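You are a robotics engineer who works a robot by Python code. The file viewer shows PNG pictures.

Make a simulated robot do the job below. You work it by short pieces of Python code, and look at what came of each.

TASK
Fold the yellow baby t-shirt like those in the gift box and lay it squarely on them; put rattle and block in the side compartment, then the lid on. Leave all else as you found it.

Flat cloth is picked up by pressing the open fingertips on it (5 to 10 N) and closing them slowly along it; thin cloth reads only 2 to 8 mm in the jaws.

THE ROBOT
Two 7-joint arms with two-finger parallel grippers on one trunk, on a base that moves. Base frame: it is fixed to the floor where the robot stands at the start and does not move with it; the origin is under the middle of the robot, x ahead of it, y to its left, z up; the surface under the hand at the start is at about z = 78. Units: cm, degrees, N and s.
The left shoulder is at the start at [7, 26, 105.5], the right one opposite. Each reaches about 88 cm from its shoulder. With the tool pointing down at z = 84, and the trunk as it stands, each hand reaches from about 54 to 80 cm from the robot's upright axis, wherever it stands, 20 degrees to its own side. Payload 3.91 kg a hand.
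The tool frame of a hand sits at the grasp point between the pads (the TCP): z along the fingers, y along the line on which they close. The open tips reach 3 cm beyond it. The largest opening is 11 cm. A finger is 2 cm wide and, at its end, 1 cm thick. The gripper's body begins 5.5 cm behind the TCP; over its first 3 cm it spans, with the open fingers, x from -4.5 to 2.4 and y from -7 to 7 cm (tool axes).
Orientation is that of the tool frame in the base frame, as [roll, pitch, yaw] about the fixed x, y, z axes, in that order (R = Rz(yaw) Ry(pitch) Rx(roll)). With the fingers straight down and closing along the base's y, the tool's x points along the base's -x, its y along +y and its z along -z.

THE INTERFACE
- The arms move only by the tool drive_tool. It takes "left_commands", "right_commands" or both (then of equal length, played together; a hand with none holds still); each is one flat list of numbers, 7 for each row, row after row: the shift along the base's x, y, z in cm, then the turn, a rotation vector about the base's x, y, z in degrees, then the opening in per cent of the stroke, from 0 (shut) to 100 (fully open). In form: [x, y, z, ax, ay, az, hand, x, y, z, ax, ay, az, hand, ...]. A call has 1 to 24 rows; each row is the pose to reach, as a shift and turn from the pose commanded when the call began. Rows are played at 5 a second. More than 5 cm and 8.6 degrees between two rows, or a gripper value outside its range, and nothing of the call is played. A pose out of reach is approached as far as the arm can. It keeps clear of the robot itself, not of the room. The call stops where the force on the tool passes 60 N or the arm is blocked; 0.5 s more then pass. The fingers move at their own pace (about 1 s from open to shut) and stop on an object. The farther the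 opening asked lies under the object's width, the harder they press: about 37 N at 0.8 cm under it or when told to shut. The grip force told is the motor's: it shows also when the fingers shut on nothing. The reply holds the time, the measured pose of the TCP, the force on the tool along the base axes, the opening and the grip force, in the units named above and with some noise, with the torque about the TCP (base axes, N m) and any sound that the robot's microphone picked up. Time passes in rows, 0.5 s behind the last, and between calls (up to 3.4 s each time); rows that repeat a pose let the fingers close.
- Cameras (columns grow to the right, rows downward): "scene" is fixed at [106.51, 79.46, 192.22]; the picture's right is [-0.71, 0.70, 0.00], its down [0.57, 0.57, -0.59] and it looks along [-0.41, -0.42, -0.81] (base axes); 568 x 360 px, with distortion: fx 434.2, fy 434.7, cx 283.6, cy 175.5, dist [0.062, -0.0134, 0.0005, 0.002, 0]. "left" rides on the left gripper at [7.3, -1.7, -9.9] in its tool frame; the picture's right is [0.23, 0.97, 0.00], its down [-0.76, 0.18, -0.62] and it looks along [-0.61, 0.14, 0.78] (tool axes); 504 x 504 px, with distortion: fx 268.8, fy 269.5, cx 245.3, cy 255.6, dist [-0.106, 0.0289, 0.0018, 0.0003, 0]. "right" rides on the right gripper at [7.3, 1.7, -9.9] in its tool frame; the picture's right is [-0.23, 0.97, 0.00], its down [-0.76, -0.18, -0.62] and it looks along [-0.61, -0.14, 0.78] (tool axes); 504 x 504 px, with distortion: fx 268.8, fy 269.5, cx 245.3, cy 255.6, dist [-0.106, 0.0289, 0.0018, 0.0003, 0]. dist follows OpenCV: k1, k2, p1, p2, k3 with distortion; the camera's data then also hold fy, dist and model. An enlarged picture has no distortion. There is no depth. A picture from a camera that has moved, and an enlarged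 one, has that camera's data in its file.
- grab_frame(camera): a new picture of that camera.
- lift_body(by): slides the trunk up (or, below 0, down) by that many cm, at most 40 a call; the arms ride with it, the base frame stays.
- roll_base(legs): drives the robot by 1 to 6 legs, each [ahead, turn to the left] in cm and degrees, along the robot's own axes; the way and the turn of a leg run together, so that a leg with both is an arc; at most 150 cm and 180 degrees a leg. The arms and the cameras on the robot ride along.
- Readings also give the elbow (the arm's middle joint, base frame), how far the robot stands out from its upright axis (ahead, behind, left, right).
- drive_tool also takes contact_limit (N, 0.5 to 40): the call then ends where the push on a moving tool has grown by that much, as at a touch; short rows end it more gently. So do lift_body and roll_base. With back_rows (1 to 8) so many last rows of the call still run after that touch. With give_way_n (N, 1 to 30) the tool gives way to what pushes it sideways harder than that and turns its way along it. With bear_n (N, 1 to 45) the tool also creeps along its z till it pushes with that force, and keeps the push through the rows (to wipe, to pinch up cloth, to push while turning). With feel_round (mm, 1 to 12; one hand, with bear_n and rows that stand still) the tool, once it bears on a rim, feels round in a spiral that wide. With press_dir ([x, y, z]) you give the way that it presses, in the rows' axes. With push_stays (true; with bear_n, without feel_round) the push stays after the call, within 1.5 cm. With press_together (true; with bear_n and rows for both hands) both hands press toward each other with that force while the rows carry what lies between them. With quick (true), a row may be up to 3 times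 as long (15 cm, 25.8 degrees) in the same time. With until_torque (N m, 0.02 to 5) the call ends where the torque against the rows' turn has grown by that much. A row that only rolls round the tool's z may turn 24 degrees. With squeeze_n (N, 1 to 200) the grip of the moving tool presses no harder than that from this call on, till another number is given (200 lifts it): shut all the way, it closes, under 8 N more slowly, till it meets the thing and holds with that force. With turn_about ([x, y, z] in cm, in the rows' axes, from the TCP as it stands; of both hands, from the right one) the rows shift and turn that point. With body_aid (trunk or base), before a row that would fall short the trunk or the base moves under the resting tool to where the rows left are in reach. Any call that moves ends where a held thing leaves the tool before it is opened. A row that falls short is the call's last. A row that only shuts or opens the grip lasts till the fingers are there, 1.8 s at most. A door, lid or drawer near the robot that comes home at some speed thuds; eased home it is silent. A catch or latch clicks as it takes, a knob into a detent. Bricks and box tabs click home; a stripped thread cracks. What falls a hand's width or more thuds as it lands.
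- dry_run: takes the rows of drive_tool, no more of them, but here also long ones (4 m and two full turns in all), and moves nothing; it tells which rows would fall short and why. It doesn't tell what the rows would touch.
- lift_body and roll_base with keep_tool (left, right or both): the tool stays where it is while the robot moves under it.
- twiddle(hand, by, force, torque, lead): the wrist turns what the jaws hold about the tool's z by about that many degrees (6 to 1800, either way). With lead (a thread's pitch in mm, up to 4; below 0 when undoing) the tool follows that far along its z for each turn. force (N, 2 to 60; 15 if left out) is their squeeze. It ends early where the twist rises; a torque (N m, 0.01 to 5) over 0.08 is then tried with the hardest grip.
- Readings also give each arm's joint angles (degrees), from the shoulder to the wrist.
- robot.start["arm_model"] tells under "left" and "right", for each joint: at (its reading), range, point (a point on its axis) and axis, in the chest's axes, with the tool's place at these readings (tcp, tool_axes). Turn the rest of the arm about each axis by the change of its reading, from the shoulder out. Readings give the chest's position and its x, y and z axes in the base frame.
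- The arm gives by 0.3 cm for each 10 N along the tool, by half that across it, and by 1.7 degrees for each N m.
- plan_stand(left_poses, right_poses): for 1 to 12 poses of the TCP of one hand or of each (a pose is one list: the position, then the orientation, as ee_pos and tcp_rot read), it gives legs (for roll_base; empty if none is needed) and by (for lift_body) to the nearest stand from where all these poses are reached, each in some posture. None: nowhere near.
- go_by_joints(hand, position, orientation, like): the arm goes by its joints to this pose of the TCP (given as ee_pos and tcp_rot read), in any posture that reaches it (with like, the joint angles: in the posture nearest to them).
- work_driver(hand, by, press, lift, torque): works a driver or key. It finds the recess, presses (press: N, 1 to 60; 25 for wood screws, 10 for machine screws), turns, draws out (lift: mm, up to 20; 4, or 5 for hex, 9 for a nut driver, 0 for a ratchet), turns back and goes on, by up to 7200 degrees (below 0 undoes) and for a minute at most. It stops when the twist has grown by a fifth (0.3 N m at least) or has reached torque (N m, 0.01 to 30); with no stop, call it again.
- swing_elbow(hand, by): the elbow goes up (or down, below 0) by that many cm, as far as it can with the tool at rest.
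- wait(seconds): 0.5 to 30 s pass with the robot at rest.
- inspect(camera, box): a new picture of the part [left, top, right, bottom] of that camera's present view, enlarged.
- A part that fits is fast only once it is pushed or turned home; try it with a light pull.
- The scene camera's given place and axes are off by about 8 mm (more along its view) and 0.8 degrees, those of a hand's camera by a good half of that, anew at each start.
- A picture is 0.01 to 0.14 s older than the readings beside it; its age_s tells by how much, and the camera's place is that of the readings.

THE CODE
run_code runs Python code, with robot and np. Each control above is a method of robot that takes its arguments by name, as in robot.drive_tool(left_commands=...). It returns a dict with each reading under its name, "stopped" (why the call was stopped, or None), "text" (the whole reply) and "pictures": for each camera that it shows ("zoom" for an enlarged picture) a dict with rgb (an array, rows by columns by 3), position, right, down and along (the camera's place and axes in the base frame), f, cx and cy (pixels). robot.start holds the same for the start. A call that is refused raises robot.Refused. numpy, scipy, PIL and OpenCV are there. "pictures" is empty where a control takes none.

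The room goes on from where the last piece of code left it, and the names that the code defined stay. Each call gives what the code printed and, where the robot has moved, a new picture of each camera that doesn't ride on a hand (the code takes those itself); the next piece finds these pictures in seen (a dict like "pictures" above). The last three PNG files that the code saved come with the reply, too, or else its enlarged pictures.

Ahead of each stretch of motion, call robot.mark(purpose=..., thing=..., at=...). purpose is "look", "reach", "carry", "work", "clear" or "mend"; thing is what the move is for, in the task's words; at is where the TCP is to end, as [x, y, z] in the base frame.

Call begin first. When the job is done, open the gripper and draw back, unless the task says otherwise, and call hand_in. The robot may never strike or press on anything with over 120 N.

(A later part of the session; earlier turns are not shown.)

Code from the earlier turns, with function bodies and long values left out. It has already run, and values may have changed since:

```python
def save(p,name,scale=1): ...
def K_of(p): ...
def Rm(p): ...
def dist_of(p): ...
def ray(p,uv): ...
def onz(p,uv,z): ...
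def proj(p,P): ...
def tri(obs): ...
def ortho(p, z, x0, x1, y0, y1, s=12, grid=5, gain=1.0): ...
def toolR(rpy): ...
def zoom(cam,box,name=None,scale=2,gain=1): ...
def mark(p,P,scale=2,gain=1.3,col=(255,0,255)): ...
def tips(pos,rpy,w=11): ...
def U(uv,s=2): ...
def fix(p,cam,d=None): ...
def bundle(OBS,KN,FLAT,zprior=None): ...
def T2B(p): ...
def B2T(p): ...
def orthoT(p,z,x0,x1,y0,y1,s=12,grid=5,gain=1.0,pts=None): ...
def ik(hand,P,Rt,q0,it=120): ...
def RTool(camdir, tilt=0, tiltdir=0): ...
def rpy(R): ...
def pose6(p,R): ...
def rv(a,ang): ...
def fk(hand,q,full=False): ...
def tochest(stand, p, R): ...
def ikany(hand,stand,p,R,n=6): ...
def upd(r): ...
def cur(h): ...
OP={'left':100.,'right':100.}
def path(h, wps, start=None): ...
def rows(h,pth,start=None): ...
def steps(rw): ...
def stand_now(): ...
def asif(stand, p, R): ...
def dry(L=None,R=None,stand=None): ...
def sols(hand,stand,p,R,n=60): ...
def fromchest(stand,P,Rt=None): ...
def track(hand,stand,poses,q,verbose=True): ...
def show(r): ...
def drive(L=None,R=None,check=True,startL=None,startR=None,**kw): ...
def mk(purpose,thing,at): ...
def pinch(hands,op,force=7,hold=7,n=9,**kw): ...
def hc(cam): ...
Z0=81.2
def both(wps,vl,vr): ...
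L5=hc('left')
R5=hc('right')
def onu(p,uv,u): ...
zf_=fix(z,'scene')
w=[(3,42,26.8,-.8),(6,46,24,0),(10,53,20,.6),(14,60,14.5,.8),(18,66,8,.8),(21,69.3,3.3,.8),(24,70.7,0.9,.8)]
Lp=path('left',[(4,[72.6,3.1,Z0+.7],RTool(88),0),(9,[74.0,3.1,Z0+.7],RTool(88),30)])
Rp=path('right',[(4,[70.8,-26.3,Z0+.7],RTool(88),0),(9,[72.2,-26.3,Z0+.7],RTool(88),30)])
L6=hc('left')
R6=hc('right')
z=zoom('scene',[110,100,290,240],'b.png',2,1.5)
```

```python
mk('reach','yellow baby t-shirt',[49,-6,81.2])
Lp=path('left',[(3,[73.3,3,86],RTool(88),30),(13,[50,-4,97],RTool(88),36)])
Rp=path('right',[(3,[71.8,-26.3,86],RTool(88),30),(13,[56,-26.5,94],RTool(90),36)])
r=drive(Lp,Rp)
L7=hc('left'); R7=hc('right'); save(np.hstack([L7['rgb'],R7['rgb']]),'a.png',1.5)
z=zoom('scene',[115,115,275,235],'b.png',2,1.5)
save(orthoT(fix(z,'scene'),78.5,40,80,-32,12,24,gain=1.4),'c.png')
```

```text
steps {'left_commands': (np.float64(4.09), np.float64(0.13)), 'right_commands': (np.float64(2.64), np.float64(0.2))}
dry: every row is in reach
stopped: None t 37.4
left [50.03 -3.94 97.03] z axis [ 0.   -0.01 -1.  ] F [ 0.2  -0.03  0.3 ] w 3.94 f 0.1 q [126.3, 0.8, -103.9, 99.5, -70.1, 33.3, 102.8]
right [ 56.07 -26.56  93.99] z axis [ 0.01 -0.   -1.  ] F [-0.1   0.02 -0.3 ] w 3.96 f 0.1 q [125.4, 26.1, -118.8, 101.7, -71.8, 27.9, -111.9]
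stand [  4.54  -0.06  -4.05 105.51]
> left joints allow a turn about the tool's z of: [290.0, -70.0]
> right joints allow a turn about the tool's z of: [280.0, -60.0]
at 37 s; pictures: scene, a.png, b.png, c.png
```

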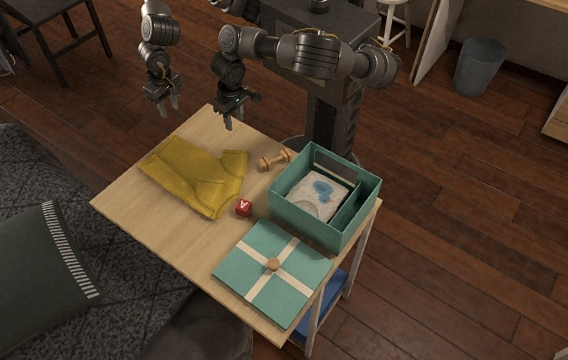

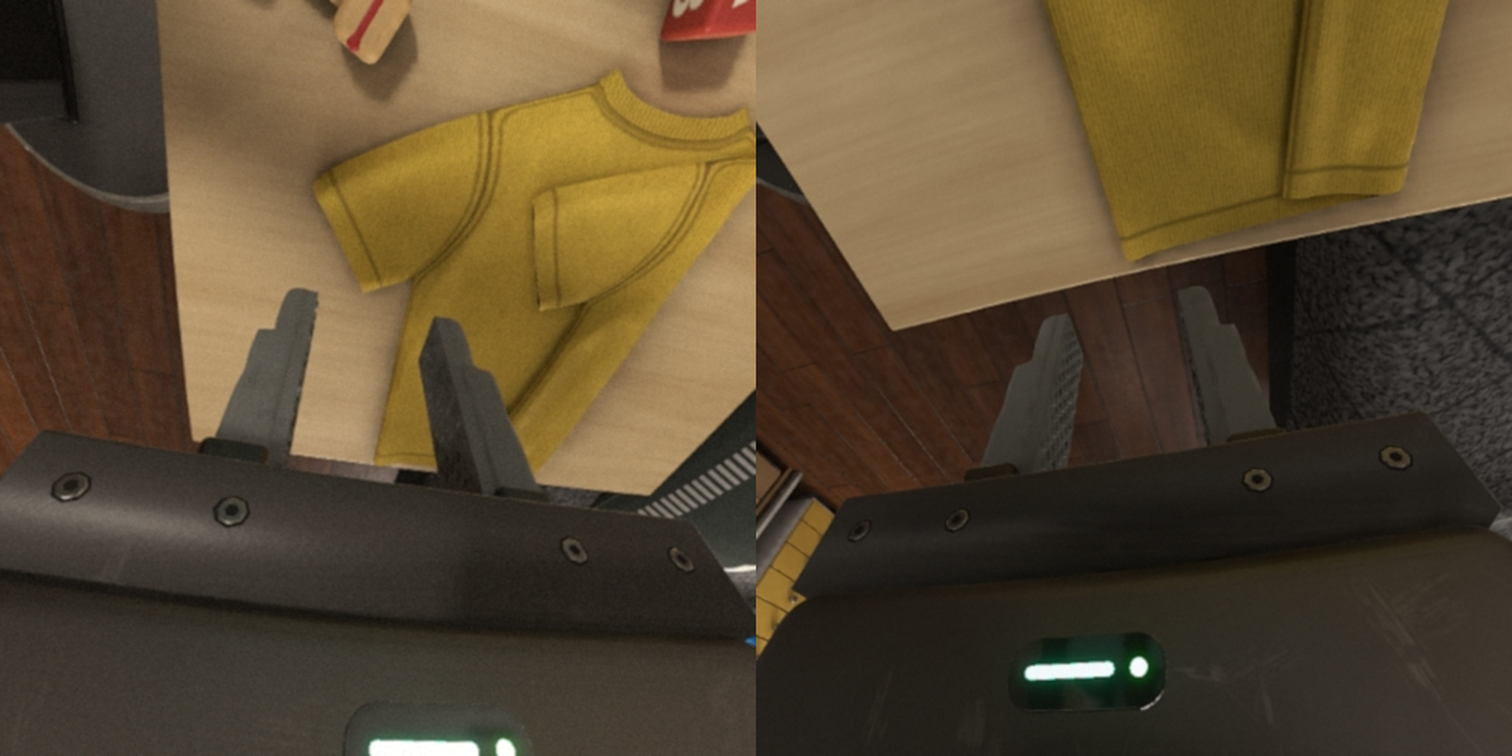

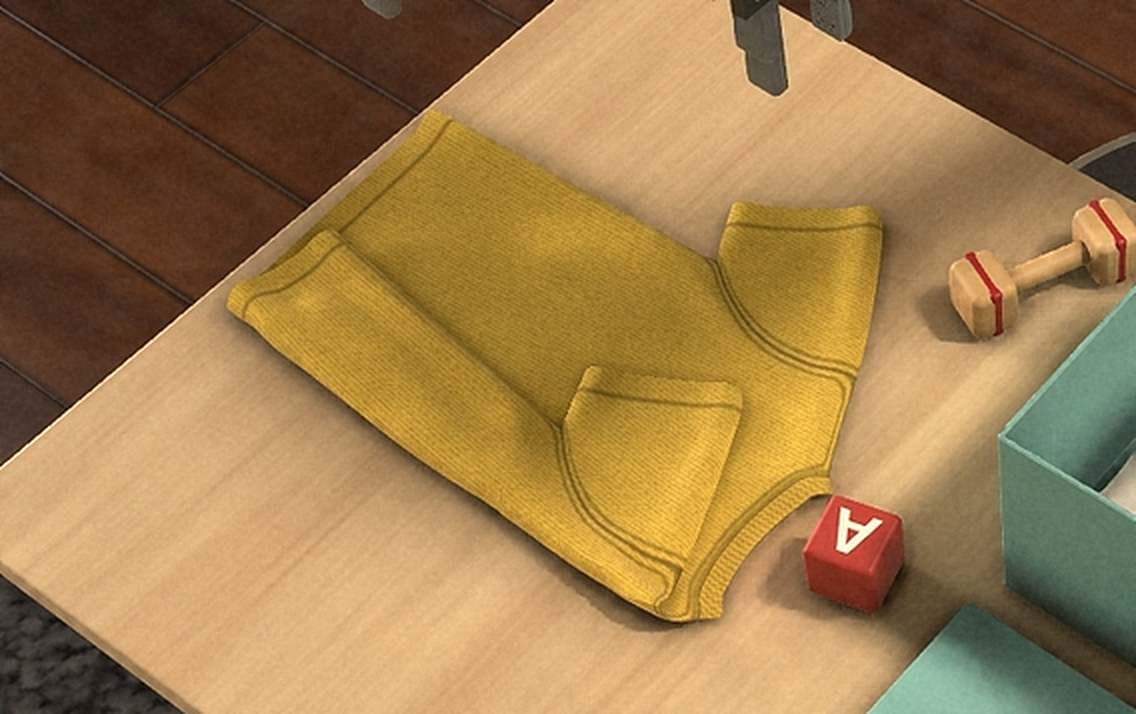

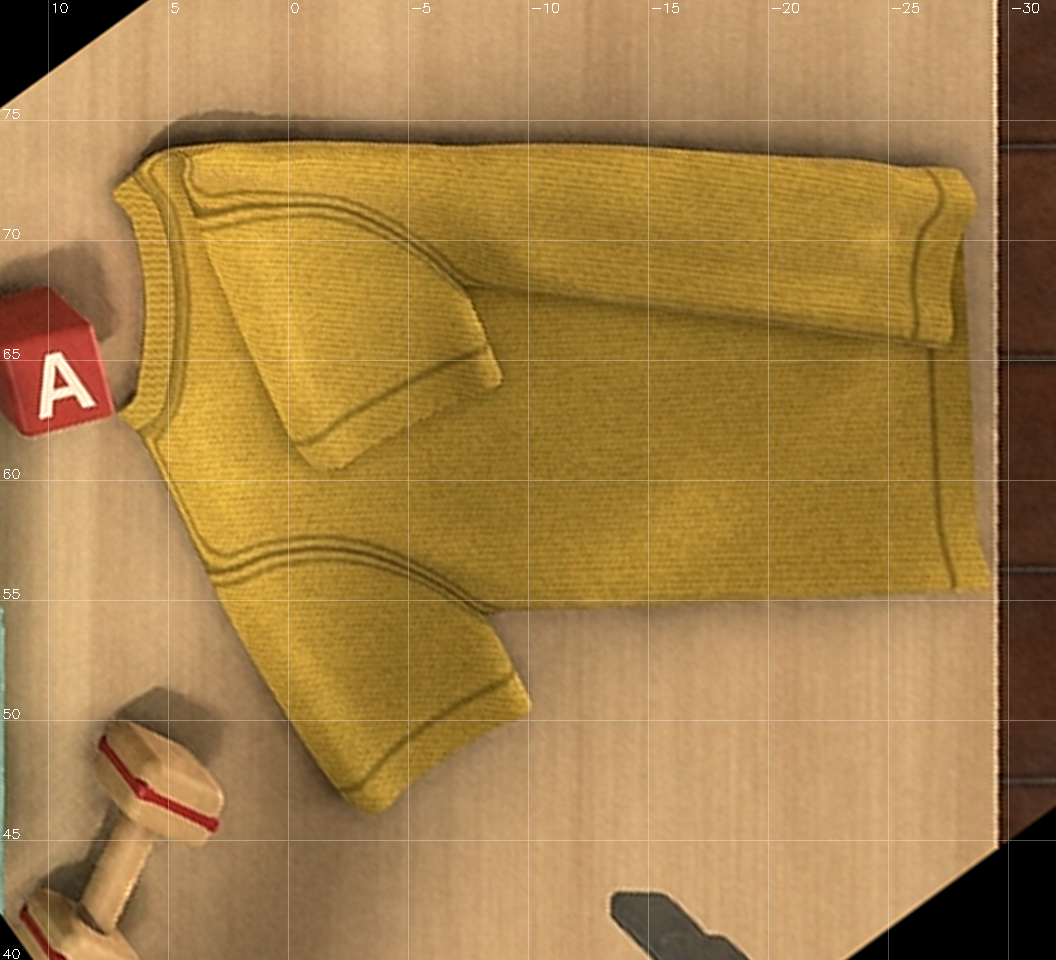

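```python
Z7=z
a=orthoT(fix(L7,'left'),78.4,42,76,-14,10,24,grid=2,gain=1.2); b=orthoT(fix(R7,'right'),78.4,42,76,-32,-14,24,grid=2,gain=1.2)
save(np.hstack([a,b]),'a.png')
s=fix(Z7,'scene'); l=fix(L7,'left'); rr=fix(R7,'right')
for n,(p,q) in {'sl2 tip':((868,206),(313,184)),'sl2 low':((733,202),(366,293)),'sl1 tip':((730,381),(535,196)),'sl1 low':((587,367),(541,311)),'collar':((832,490),(616,70))}.items():
    X,res=tri([(s,U(p)),(l,U(q,1.5))]); print(n,B2T(X),np.round(res,2))
for n,(p,q) in {'hem near':((430,108),(1129-756,260)),'flap':((327,228),(1287-756,199)),'far':((227,303),(1402-756,190))}.items():
    X,res=tri([(s,U(p)),(rr,U(q,1.5))]); print(n,B2T(X),np.round(res,2))
```

```text
sl2 tip [46.31 -3.19 78.98] [0.37 0.37]
sl2 low [50.88 -9.76 79.11] [0.08 0.08]
sl1 tip [60.54 -1.1  79.19] [0.53 0.53]
sl1 low [64.46 -8.54 79.02] [0.08 0.08]
collar [62.45  6.93 78.28] [0.07 0.07]
hem near [ 55.92 -28.7   79.26] [0.08 0.08]
flap [ 65.96 -26.98  79.24] [0. 0.]
far [ 72.98 -27.73  79.12] [0.11 0.11]
at 37 s; pictures: a.png
```

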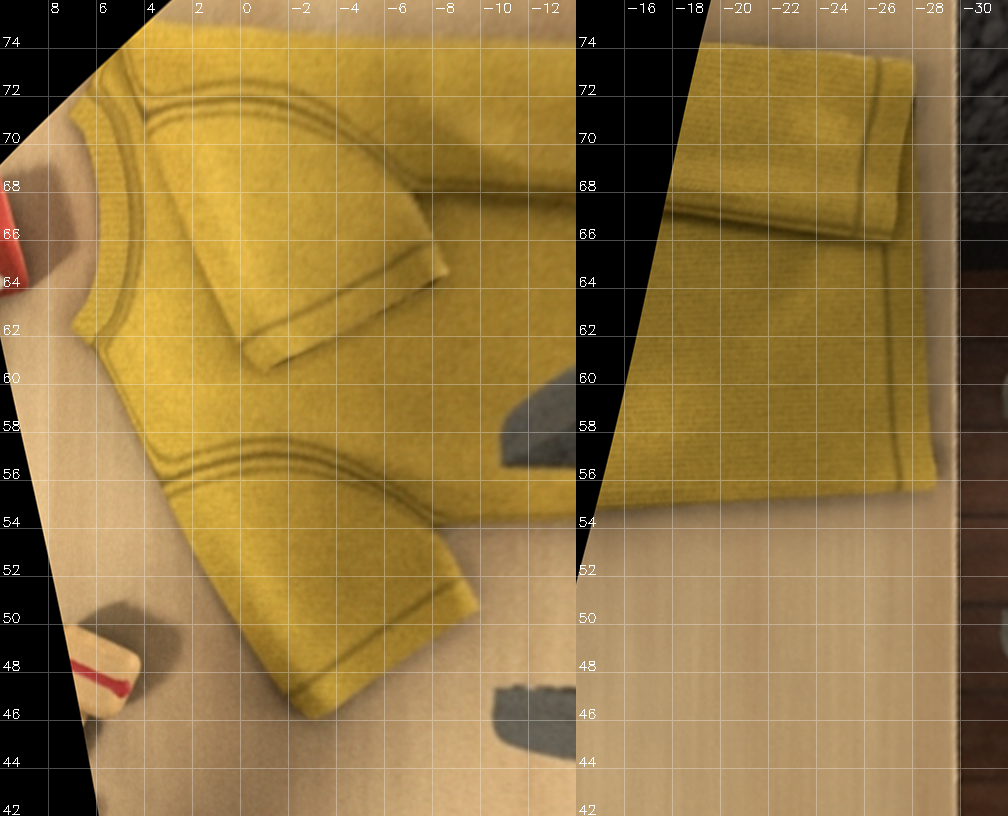

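```python
def pinch2(spec,force=7,hold=6,n=7,**kw):
    # spec: hand -> (opening %, shift in table frame made while closing)
    a={}
    for h,(op,sh) in spec.items():
        fr=[0]*hold+list(np.linspace(0,1,n+1)[1:])+[1,1]
        a[h+'_commands']=[float(x) for f in fr for x in (*T2B(np.array(sh)*f),0,0,0,op*(1-f))]
        OP[h]=0.
    r=upd(robot.drive_tool(**a,bear_n=force,**kw)); show(r); return r
mk('reach','yellow baby t-shirt',[49.1,-4.2,81.2])
r=drive(path('left',[(7,[49.1,-4.2,82.2],RTool(90),26)]),path('right',[(7,[57.7,-27.3,82.2],RTool(92),26)]))
L8=hc('left'); R8=hc('right'); 
r=pinch2({'left':(26,[1.2,0,0]),'right':(26,[1.2,0,0])})
L9=hc('left'); R9=hc('right'); save(np.vstack([np.hstack([L8['rgb'][:330],R8['rgb'][:330]]),np.hstack([L9['rgb'][:330],R9['rgb'][:330]])]),'a.png',1.5)
z=zoom('scene',[115,115,275,235],'b.png',2,1.5)
```

```text
steps {'left_commands': (np.float64(2.12), np.float64(0.24)), 'right_commands': (np.float64(1.7), np.float64(0.32))}
dry: every row is in reach
stopped: None t 39.5
left [49.06 -4.28 82.15] z axis [ 0.    0.01 -1.  ] F [0.21 0.07 0.4 ] w 3.04 f 0.1 q [110.4, -2.5, -110.8, 103.8, -64.7, 14.8, 109.5]
right [ 57.7  -27.33  82.17] z axis [-0.01  0.   -1.  ] F [ 0.2  -0.03  0.2 ] w 2.75 f 0.1 q [112.1, 25.8, -122.6, 98.6, -64.8, 16.5, -115.7]
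stand [  4.54  -0.06  -4.05 105.56]
> left joints allow a turn about the tool's z of: [290.0, -60.0]
> right joints allow a turn about the tool's z of: [290.0, -60.0]
stopped: None t 43.0
left [50.16 -4.27 81.25] z axis [-0. -0. -1.] F [-1.26 -0.31  5.6 ] w 0.22 f 14.4 q [108.9, -2.2, -111.9, 101.2, -64.2, 14.4, 107.0]
right [ 58.74 -27.25  81.24] z axis [-0.01 -0.   -1.  ] F [-1.87 -0.32  6.8 ] w 0.26 f 10.6 q [110.5, 24.4, -123.1, 95.2, -64.5, 16.6, -117.2]
stand [  4.54  -0.06  -4.05 105.56]
> left joints allow a turn about the tool's z of: [290.0, -70.0]
> right joints allow a turn about the tool's z of: [290.0, -60.0]
at 43 s; pictures: scene, a.png, b.png
```

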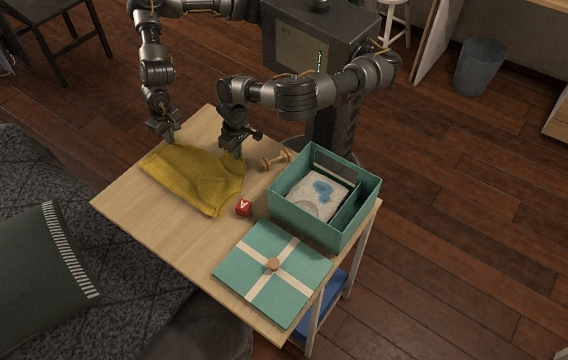

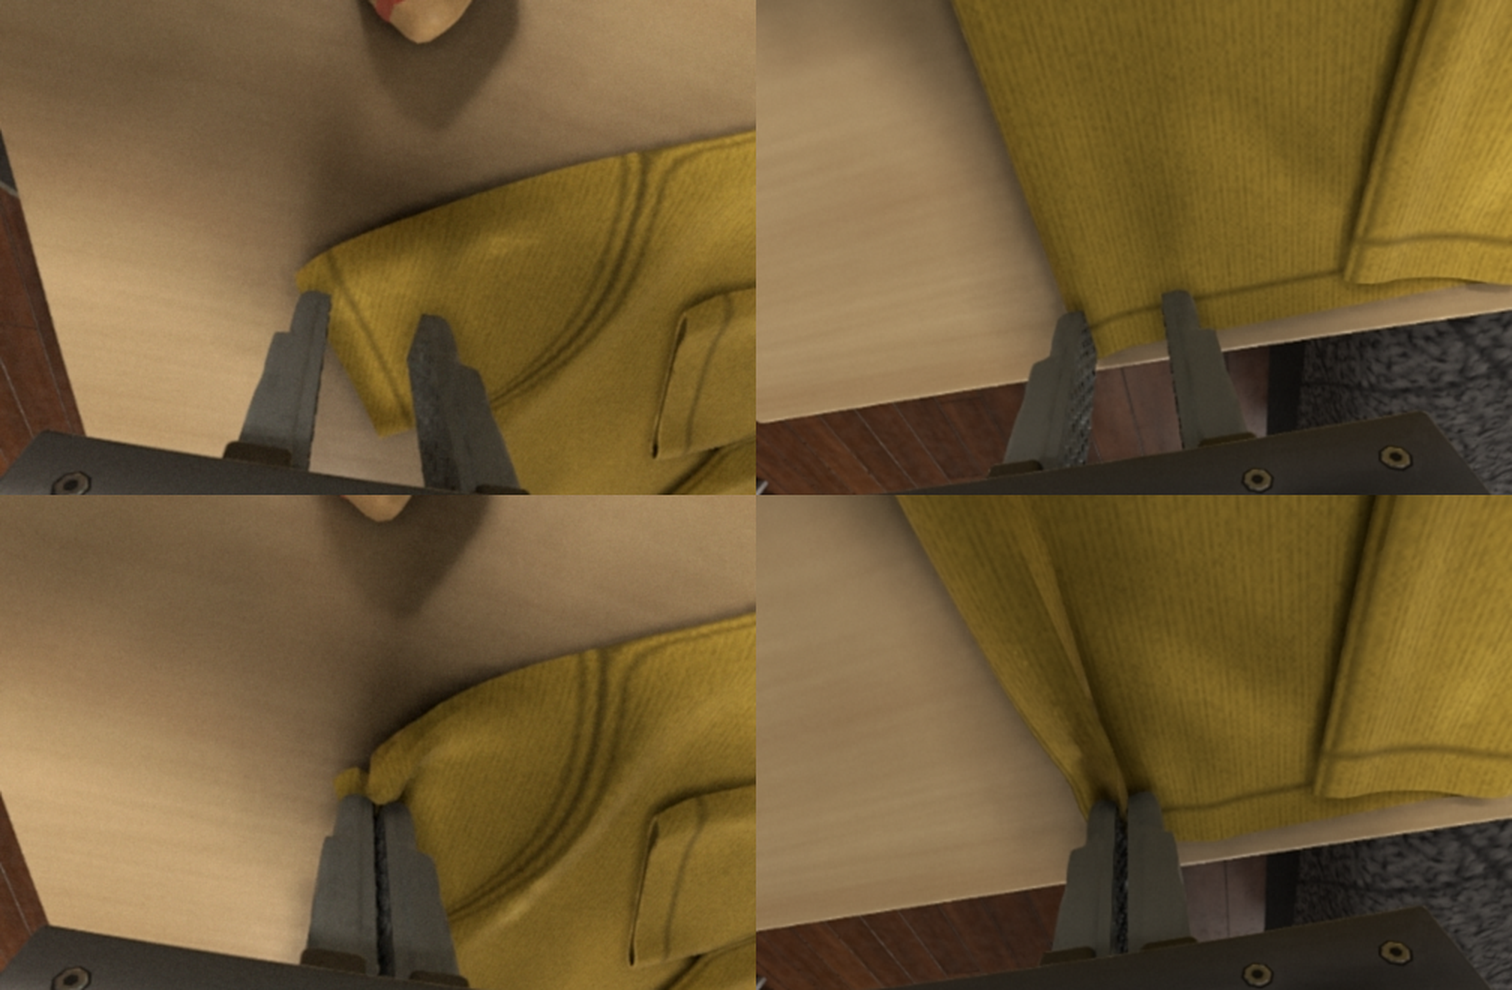

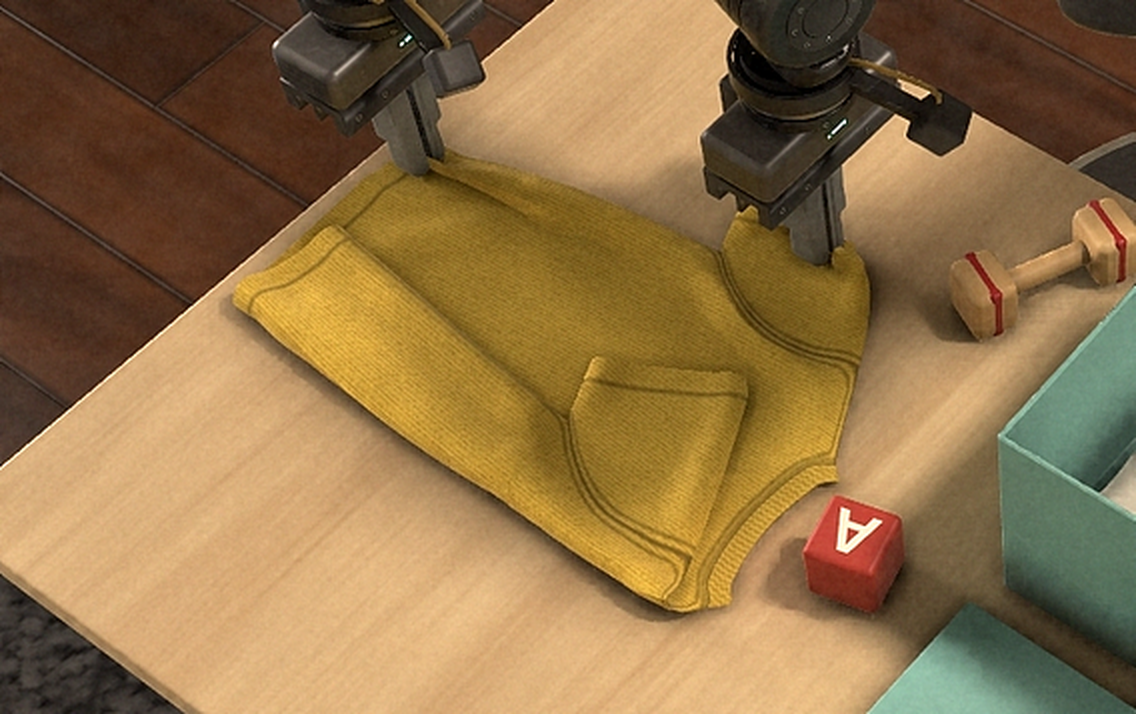

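```python
save(orthoT(fix(z,'scene'),78.9,40,80,-32,12,24,gain=1.4,grid=2),'c.png')
def tipPose(tip,R): return np.array(tip,float)-3*B2T(R[:,2])
ZT=78.2
def arc(h,u0,u1,v0,v1,hpk,hend,tilt,cd,n=20):
    out=[]
    for k in range(1,n+1):
        s=k/n; s=(0.5-0.5*np.cos(np.pi*s))*0.5+0.5*s; a=np.pi*s
        R=RTool(cd,tilt*s,180)
        tip=[u0+(u1-u0)*(1-np.cos(a))/2,v0+(v1-v0)*s,ZT+hpk*np.sin(a)+hend*s]
        out.append((tipPose(tip,R),R,0))
    return out
Lp=arc('left',50.16,68.6,-4.27,-3.8,7.5,1.8,0,90); Rp=arc('right',58.74,64.0,-27.25,-27.1,2.6,1.5,25,92)
print(steps(rows('left',Lp)),steps(rows('right',Rp)))
print(robot.dry_run(left_commands=rows('left',Lp),right_commands=rows('right',Rp))['text'])
print([round(float(np.linalg.norm((a[0]+3*B2T(a[1][:,2]))-(b[0]+3*B2T(b[1][:,2])))),1) for a,b in zip(Lp,Rp)])
```

```text
(np.float64(1.86), np.float64(0.27)) (np.float64(0.62), np.float64(1.6))
right hand would fall short: row 15, 16, 17, 18, 19, 20 (row 15: joint 3 at its end (1 is at the shoulder); short by 0.3 cm and 1.0 degrees; the last pose is in reach with the trunk moved by 10.0 cm; with body_aid the robot looks for a place from which the rows are in reach)
[24.5, 24.5, 24.5, 24.4, 24.4, 24.3, 24.1, 24.0, 23.9, 23.8, 23.7, 23.7, 23.7, 23.7, 23.7, 23.7, 23.7, 23.7, 23.7, 23.8]
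at 43 s; pictures: scene, c.png
```

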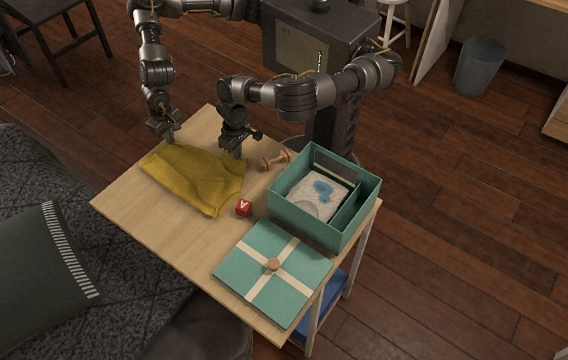

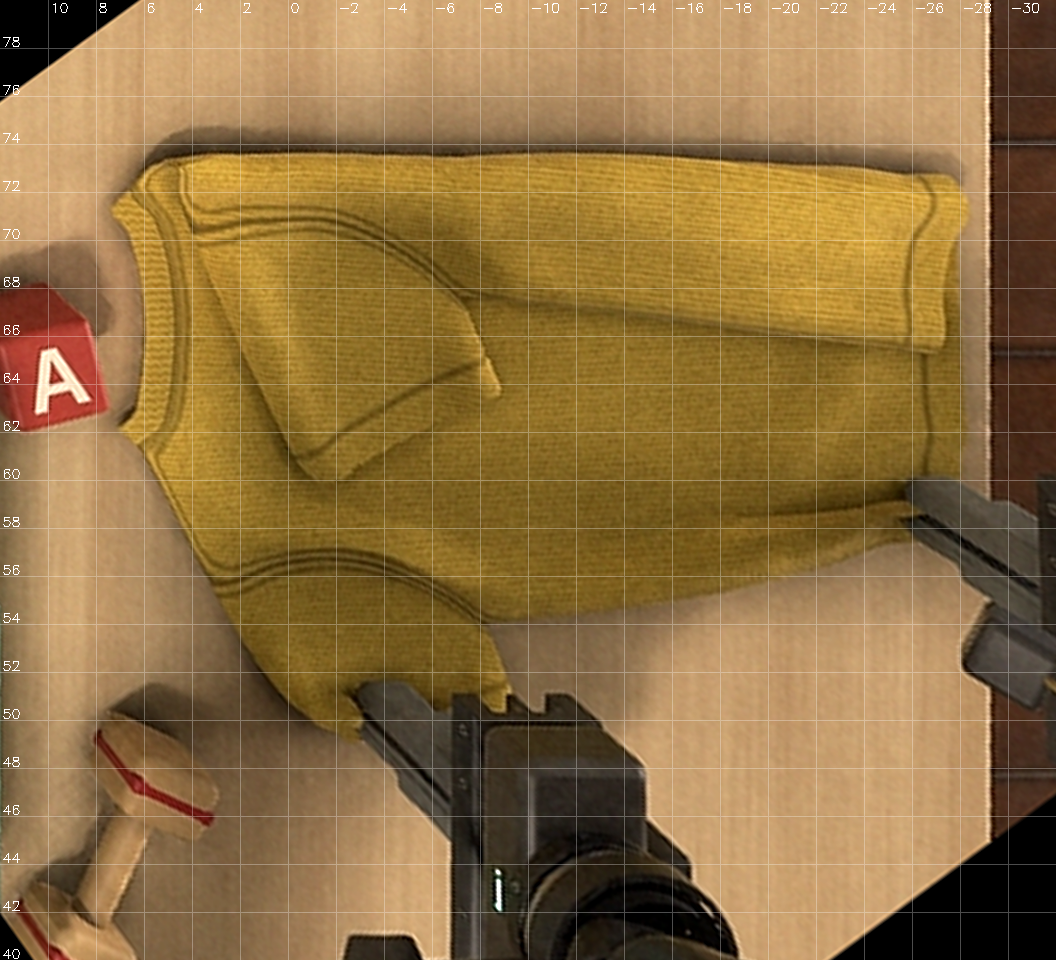

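```python
mk('work','yellow baby t-shirt',[67.5,-3.8,83])
Lp=arc('left',50.16,67.5,-4.27,-3.7,7.0,1.9,0,90,n=18); Rp=arc('right',58.74,63.4,-27.25,-27.15,2.6,1.6,14,92,n=18)
r=drive(Lp,Rp)
L9=hc('left'); R9=hc('right'); save(np.hstack([L9['rgb'][:380],R9['rgb'][:380]]),'a.png',1.5)
z=zoom('scene',[115,115,275,235],'b.png',2,1.5)
save(np.hstack([orthoT(fix(L9,'left'),79,54,78,-12,10,24,grid=2,gain=1.2),orthoT(fix(R9,'right'),79,54,78,-32,-14,24,grid=2,gain=1.2)]),'c.png')
```

```text
steps {'left_commands': (np.float64(1.95), np.float64(0.27)), 'right_commands': (np.float64(0.61), np.float64(1.0))}
dry: every row is in reach
stopped: None t 46.9
left [67.6  -3.69 82.79] z axis [ 0.    0.01 -1.  ] F [0.11 0.08 0.5 ] w 0.22 f 14.4 q [106.7, -12.2, -129.0, 53.2, -63.9, 37.6, 72.9]
right [ 64.26 -27.19  82.3 ] z axis [-0.24  0.   -0.97] F [-0.13 -0.18  0.2 ] w 0.26 f 9.9 q [107.2, 7.5, -135.7, 59.0, -72.0, 46.5, -140.1]
stand [  4.54  -0.06  -4.05 105.58]
> left joints allow a turn about the tool's z of: [260.0, -110.0]
> right joints allow a turn about the tool's z of: [320.0, -40.0]
at 47 s; pictures: scene, a.png, b.png, c.png
```

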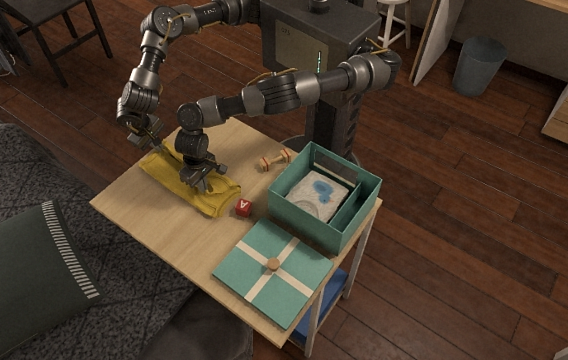

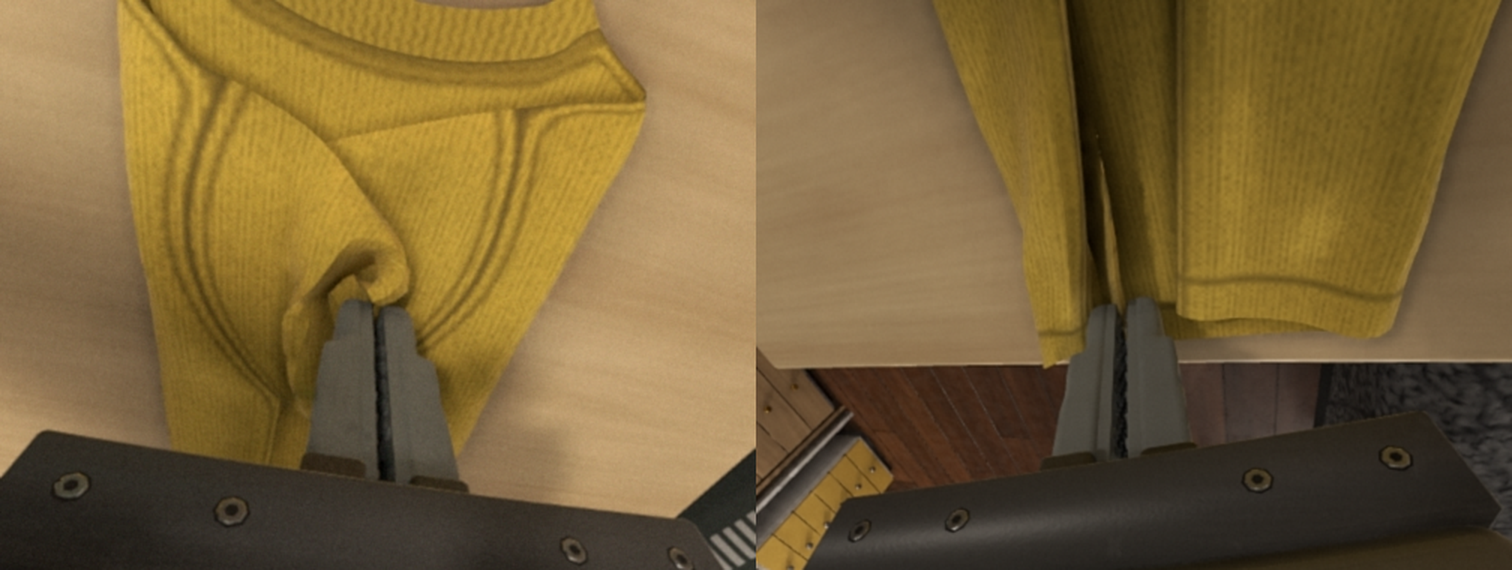

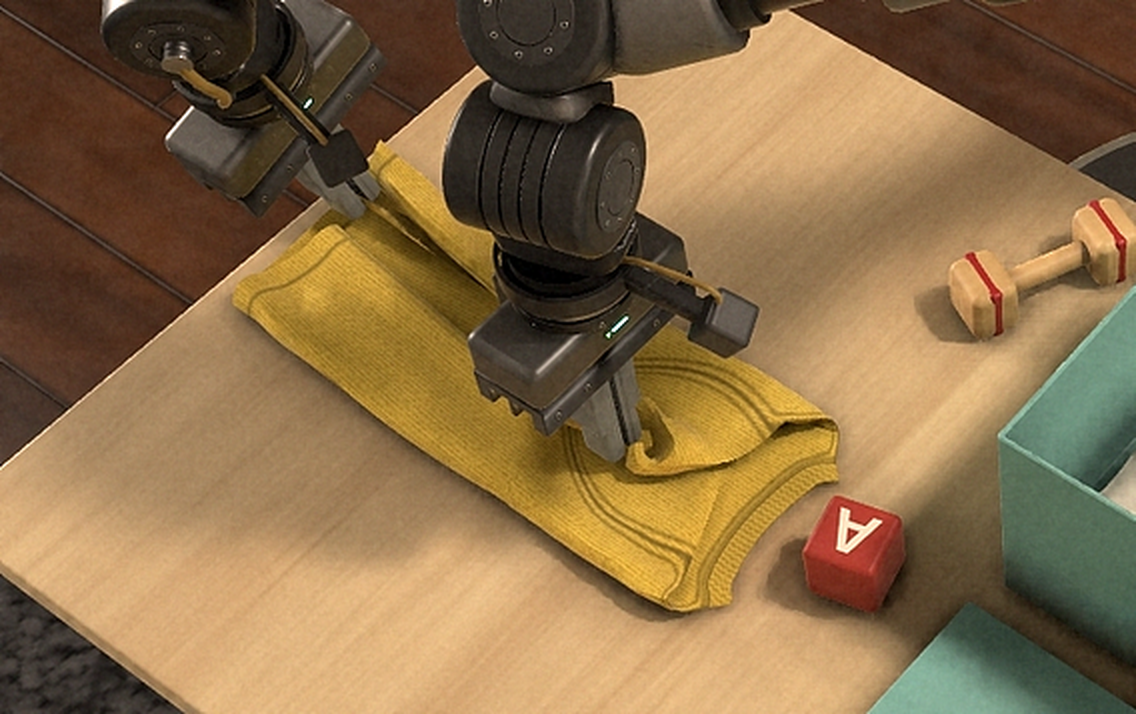

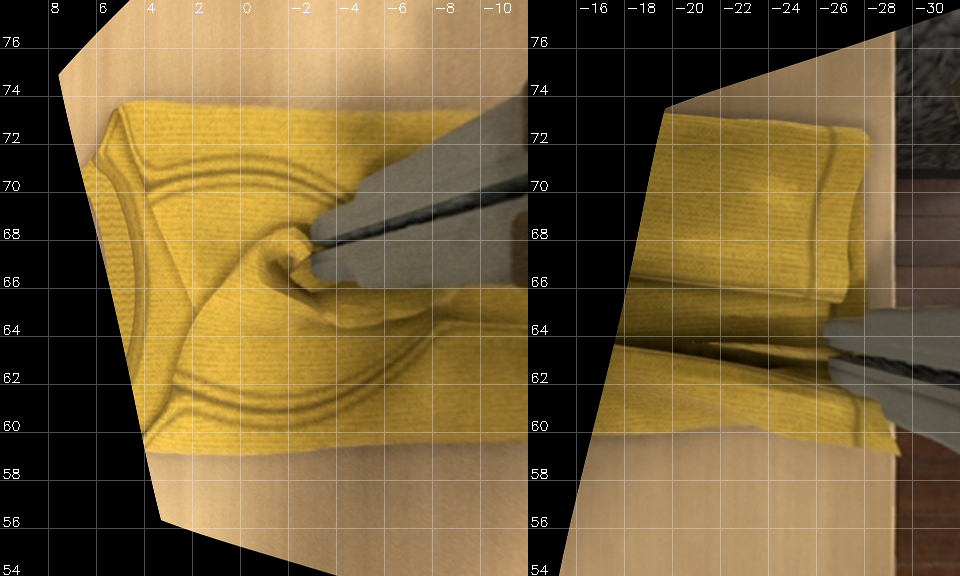

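```python
za_=zoom('scene',[130,125,190,180],'a.png',2,1.7)
zb_=zoom('right',[130,90,330,290],'b.png',2,1.7)
```

```text
at 47 s; pictures: a.png, b.png
```

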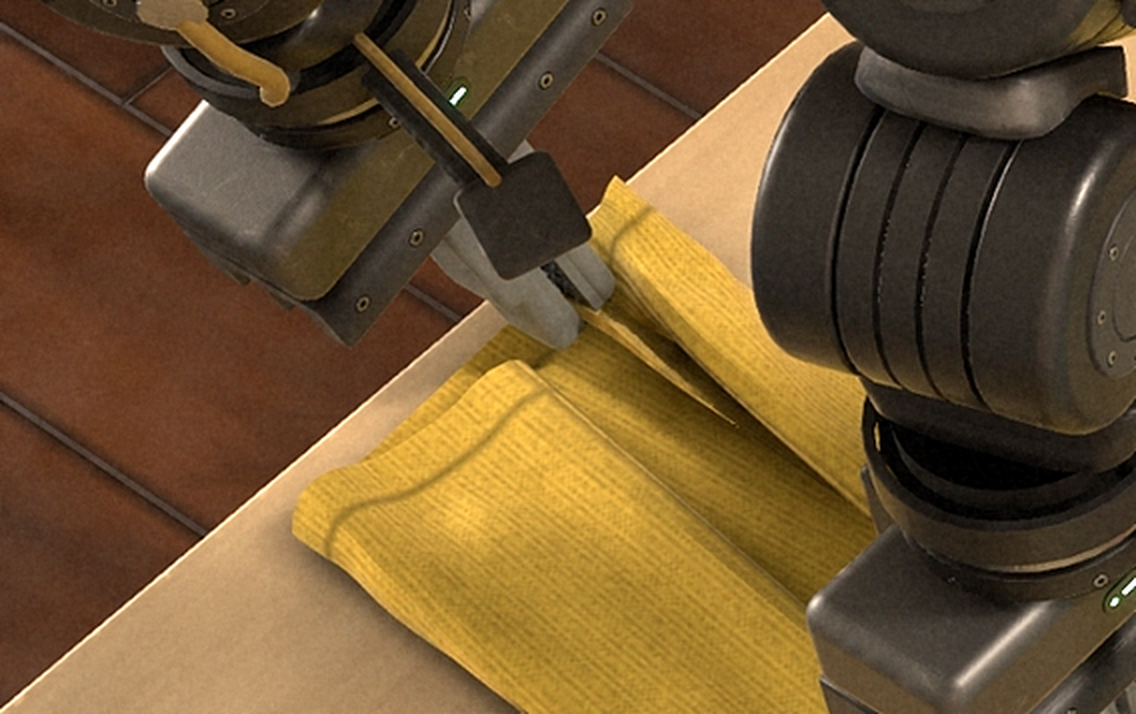

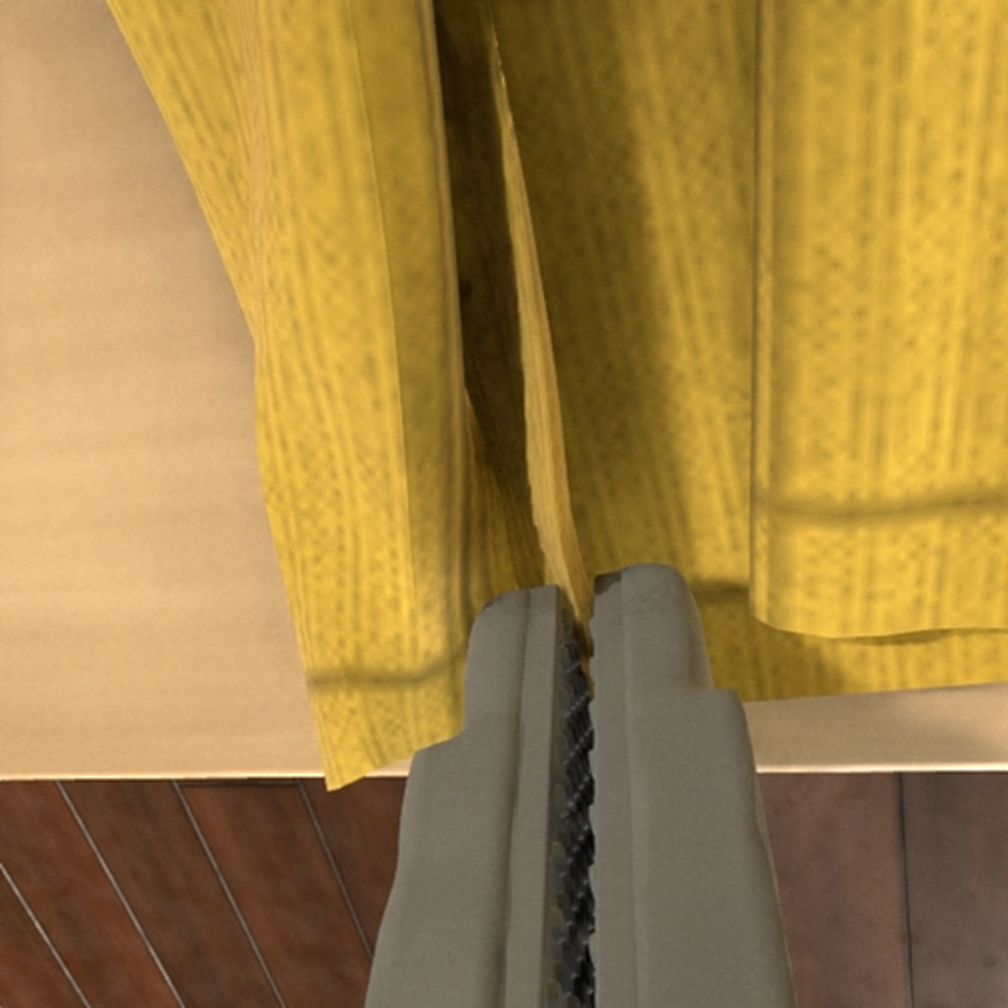

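```python
mk('work','yellow baby t-shirt',[66.9,-27,82.9])
Rt_=RTool(92,6,180)
Rp=path('right',[(4,tipPose([65.2,-27.1,ZT+2.0],RTool(92,10,180)),RTool(92,10,180),0),(8,tipPose([66.7,-27.1,ZT+1.6],Rt_),Rt_,0)])
r=drive(None,Rp)
R9=hc('right')
za_=zoom('scene',[130,125,200,190],'a.png',2,1.7)
zb_=zoom('right',[110,50,350,290],'b.png',2,1.7)
save(orthoT(fix(R9,'right'),79.5,54,78,-32,-14,24,grid=2,gain=1.2),'c.png')
```

```text
steps {'right_commands': (np.float64(0.51), np.float64(1.01))}
dry: every row is in reach
stopped: None t 48.9
left [67.57 -3.7  82.79] z axis [ 0.    0.01 -1.  ] F [ 0.1  -0.02  0.5 ] w 0.22 f 14.8 q [106.7, -12.1, -128.9, 53.3, -63.9, 37.6, 72.9]
right [ 66.94 -27.08  82.78] z axis [-0.11 -0.01 -0.99] F [0. 0. 0.] w 0.26 f 9.7 q [107.9, 9.3, -132.4, 60.8, -68.1, 38.2, -136.3]
stand [  4.54  -0.06  -4.05 105.57]
> right joints allow a turn about the tool's z of: [320.0, -40.0]
at 49 s; pictures: scene, a.png, b.png, c.png
```

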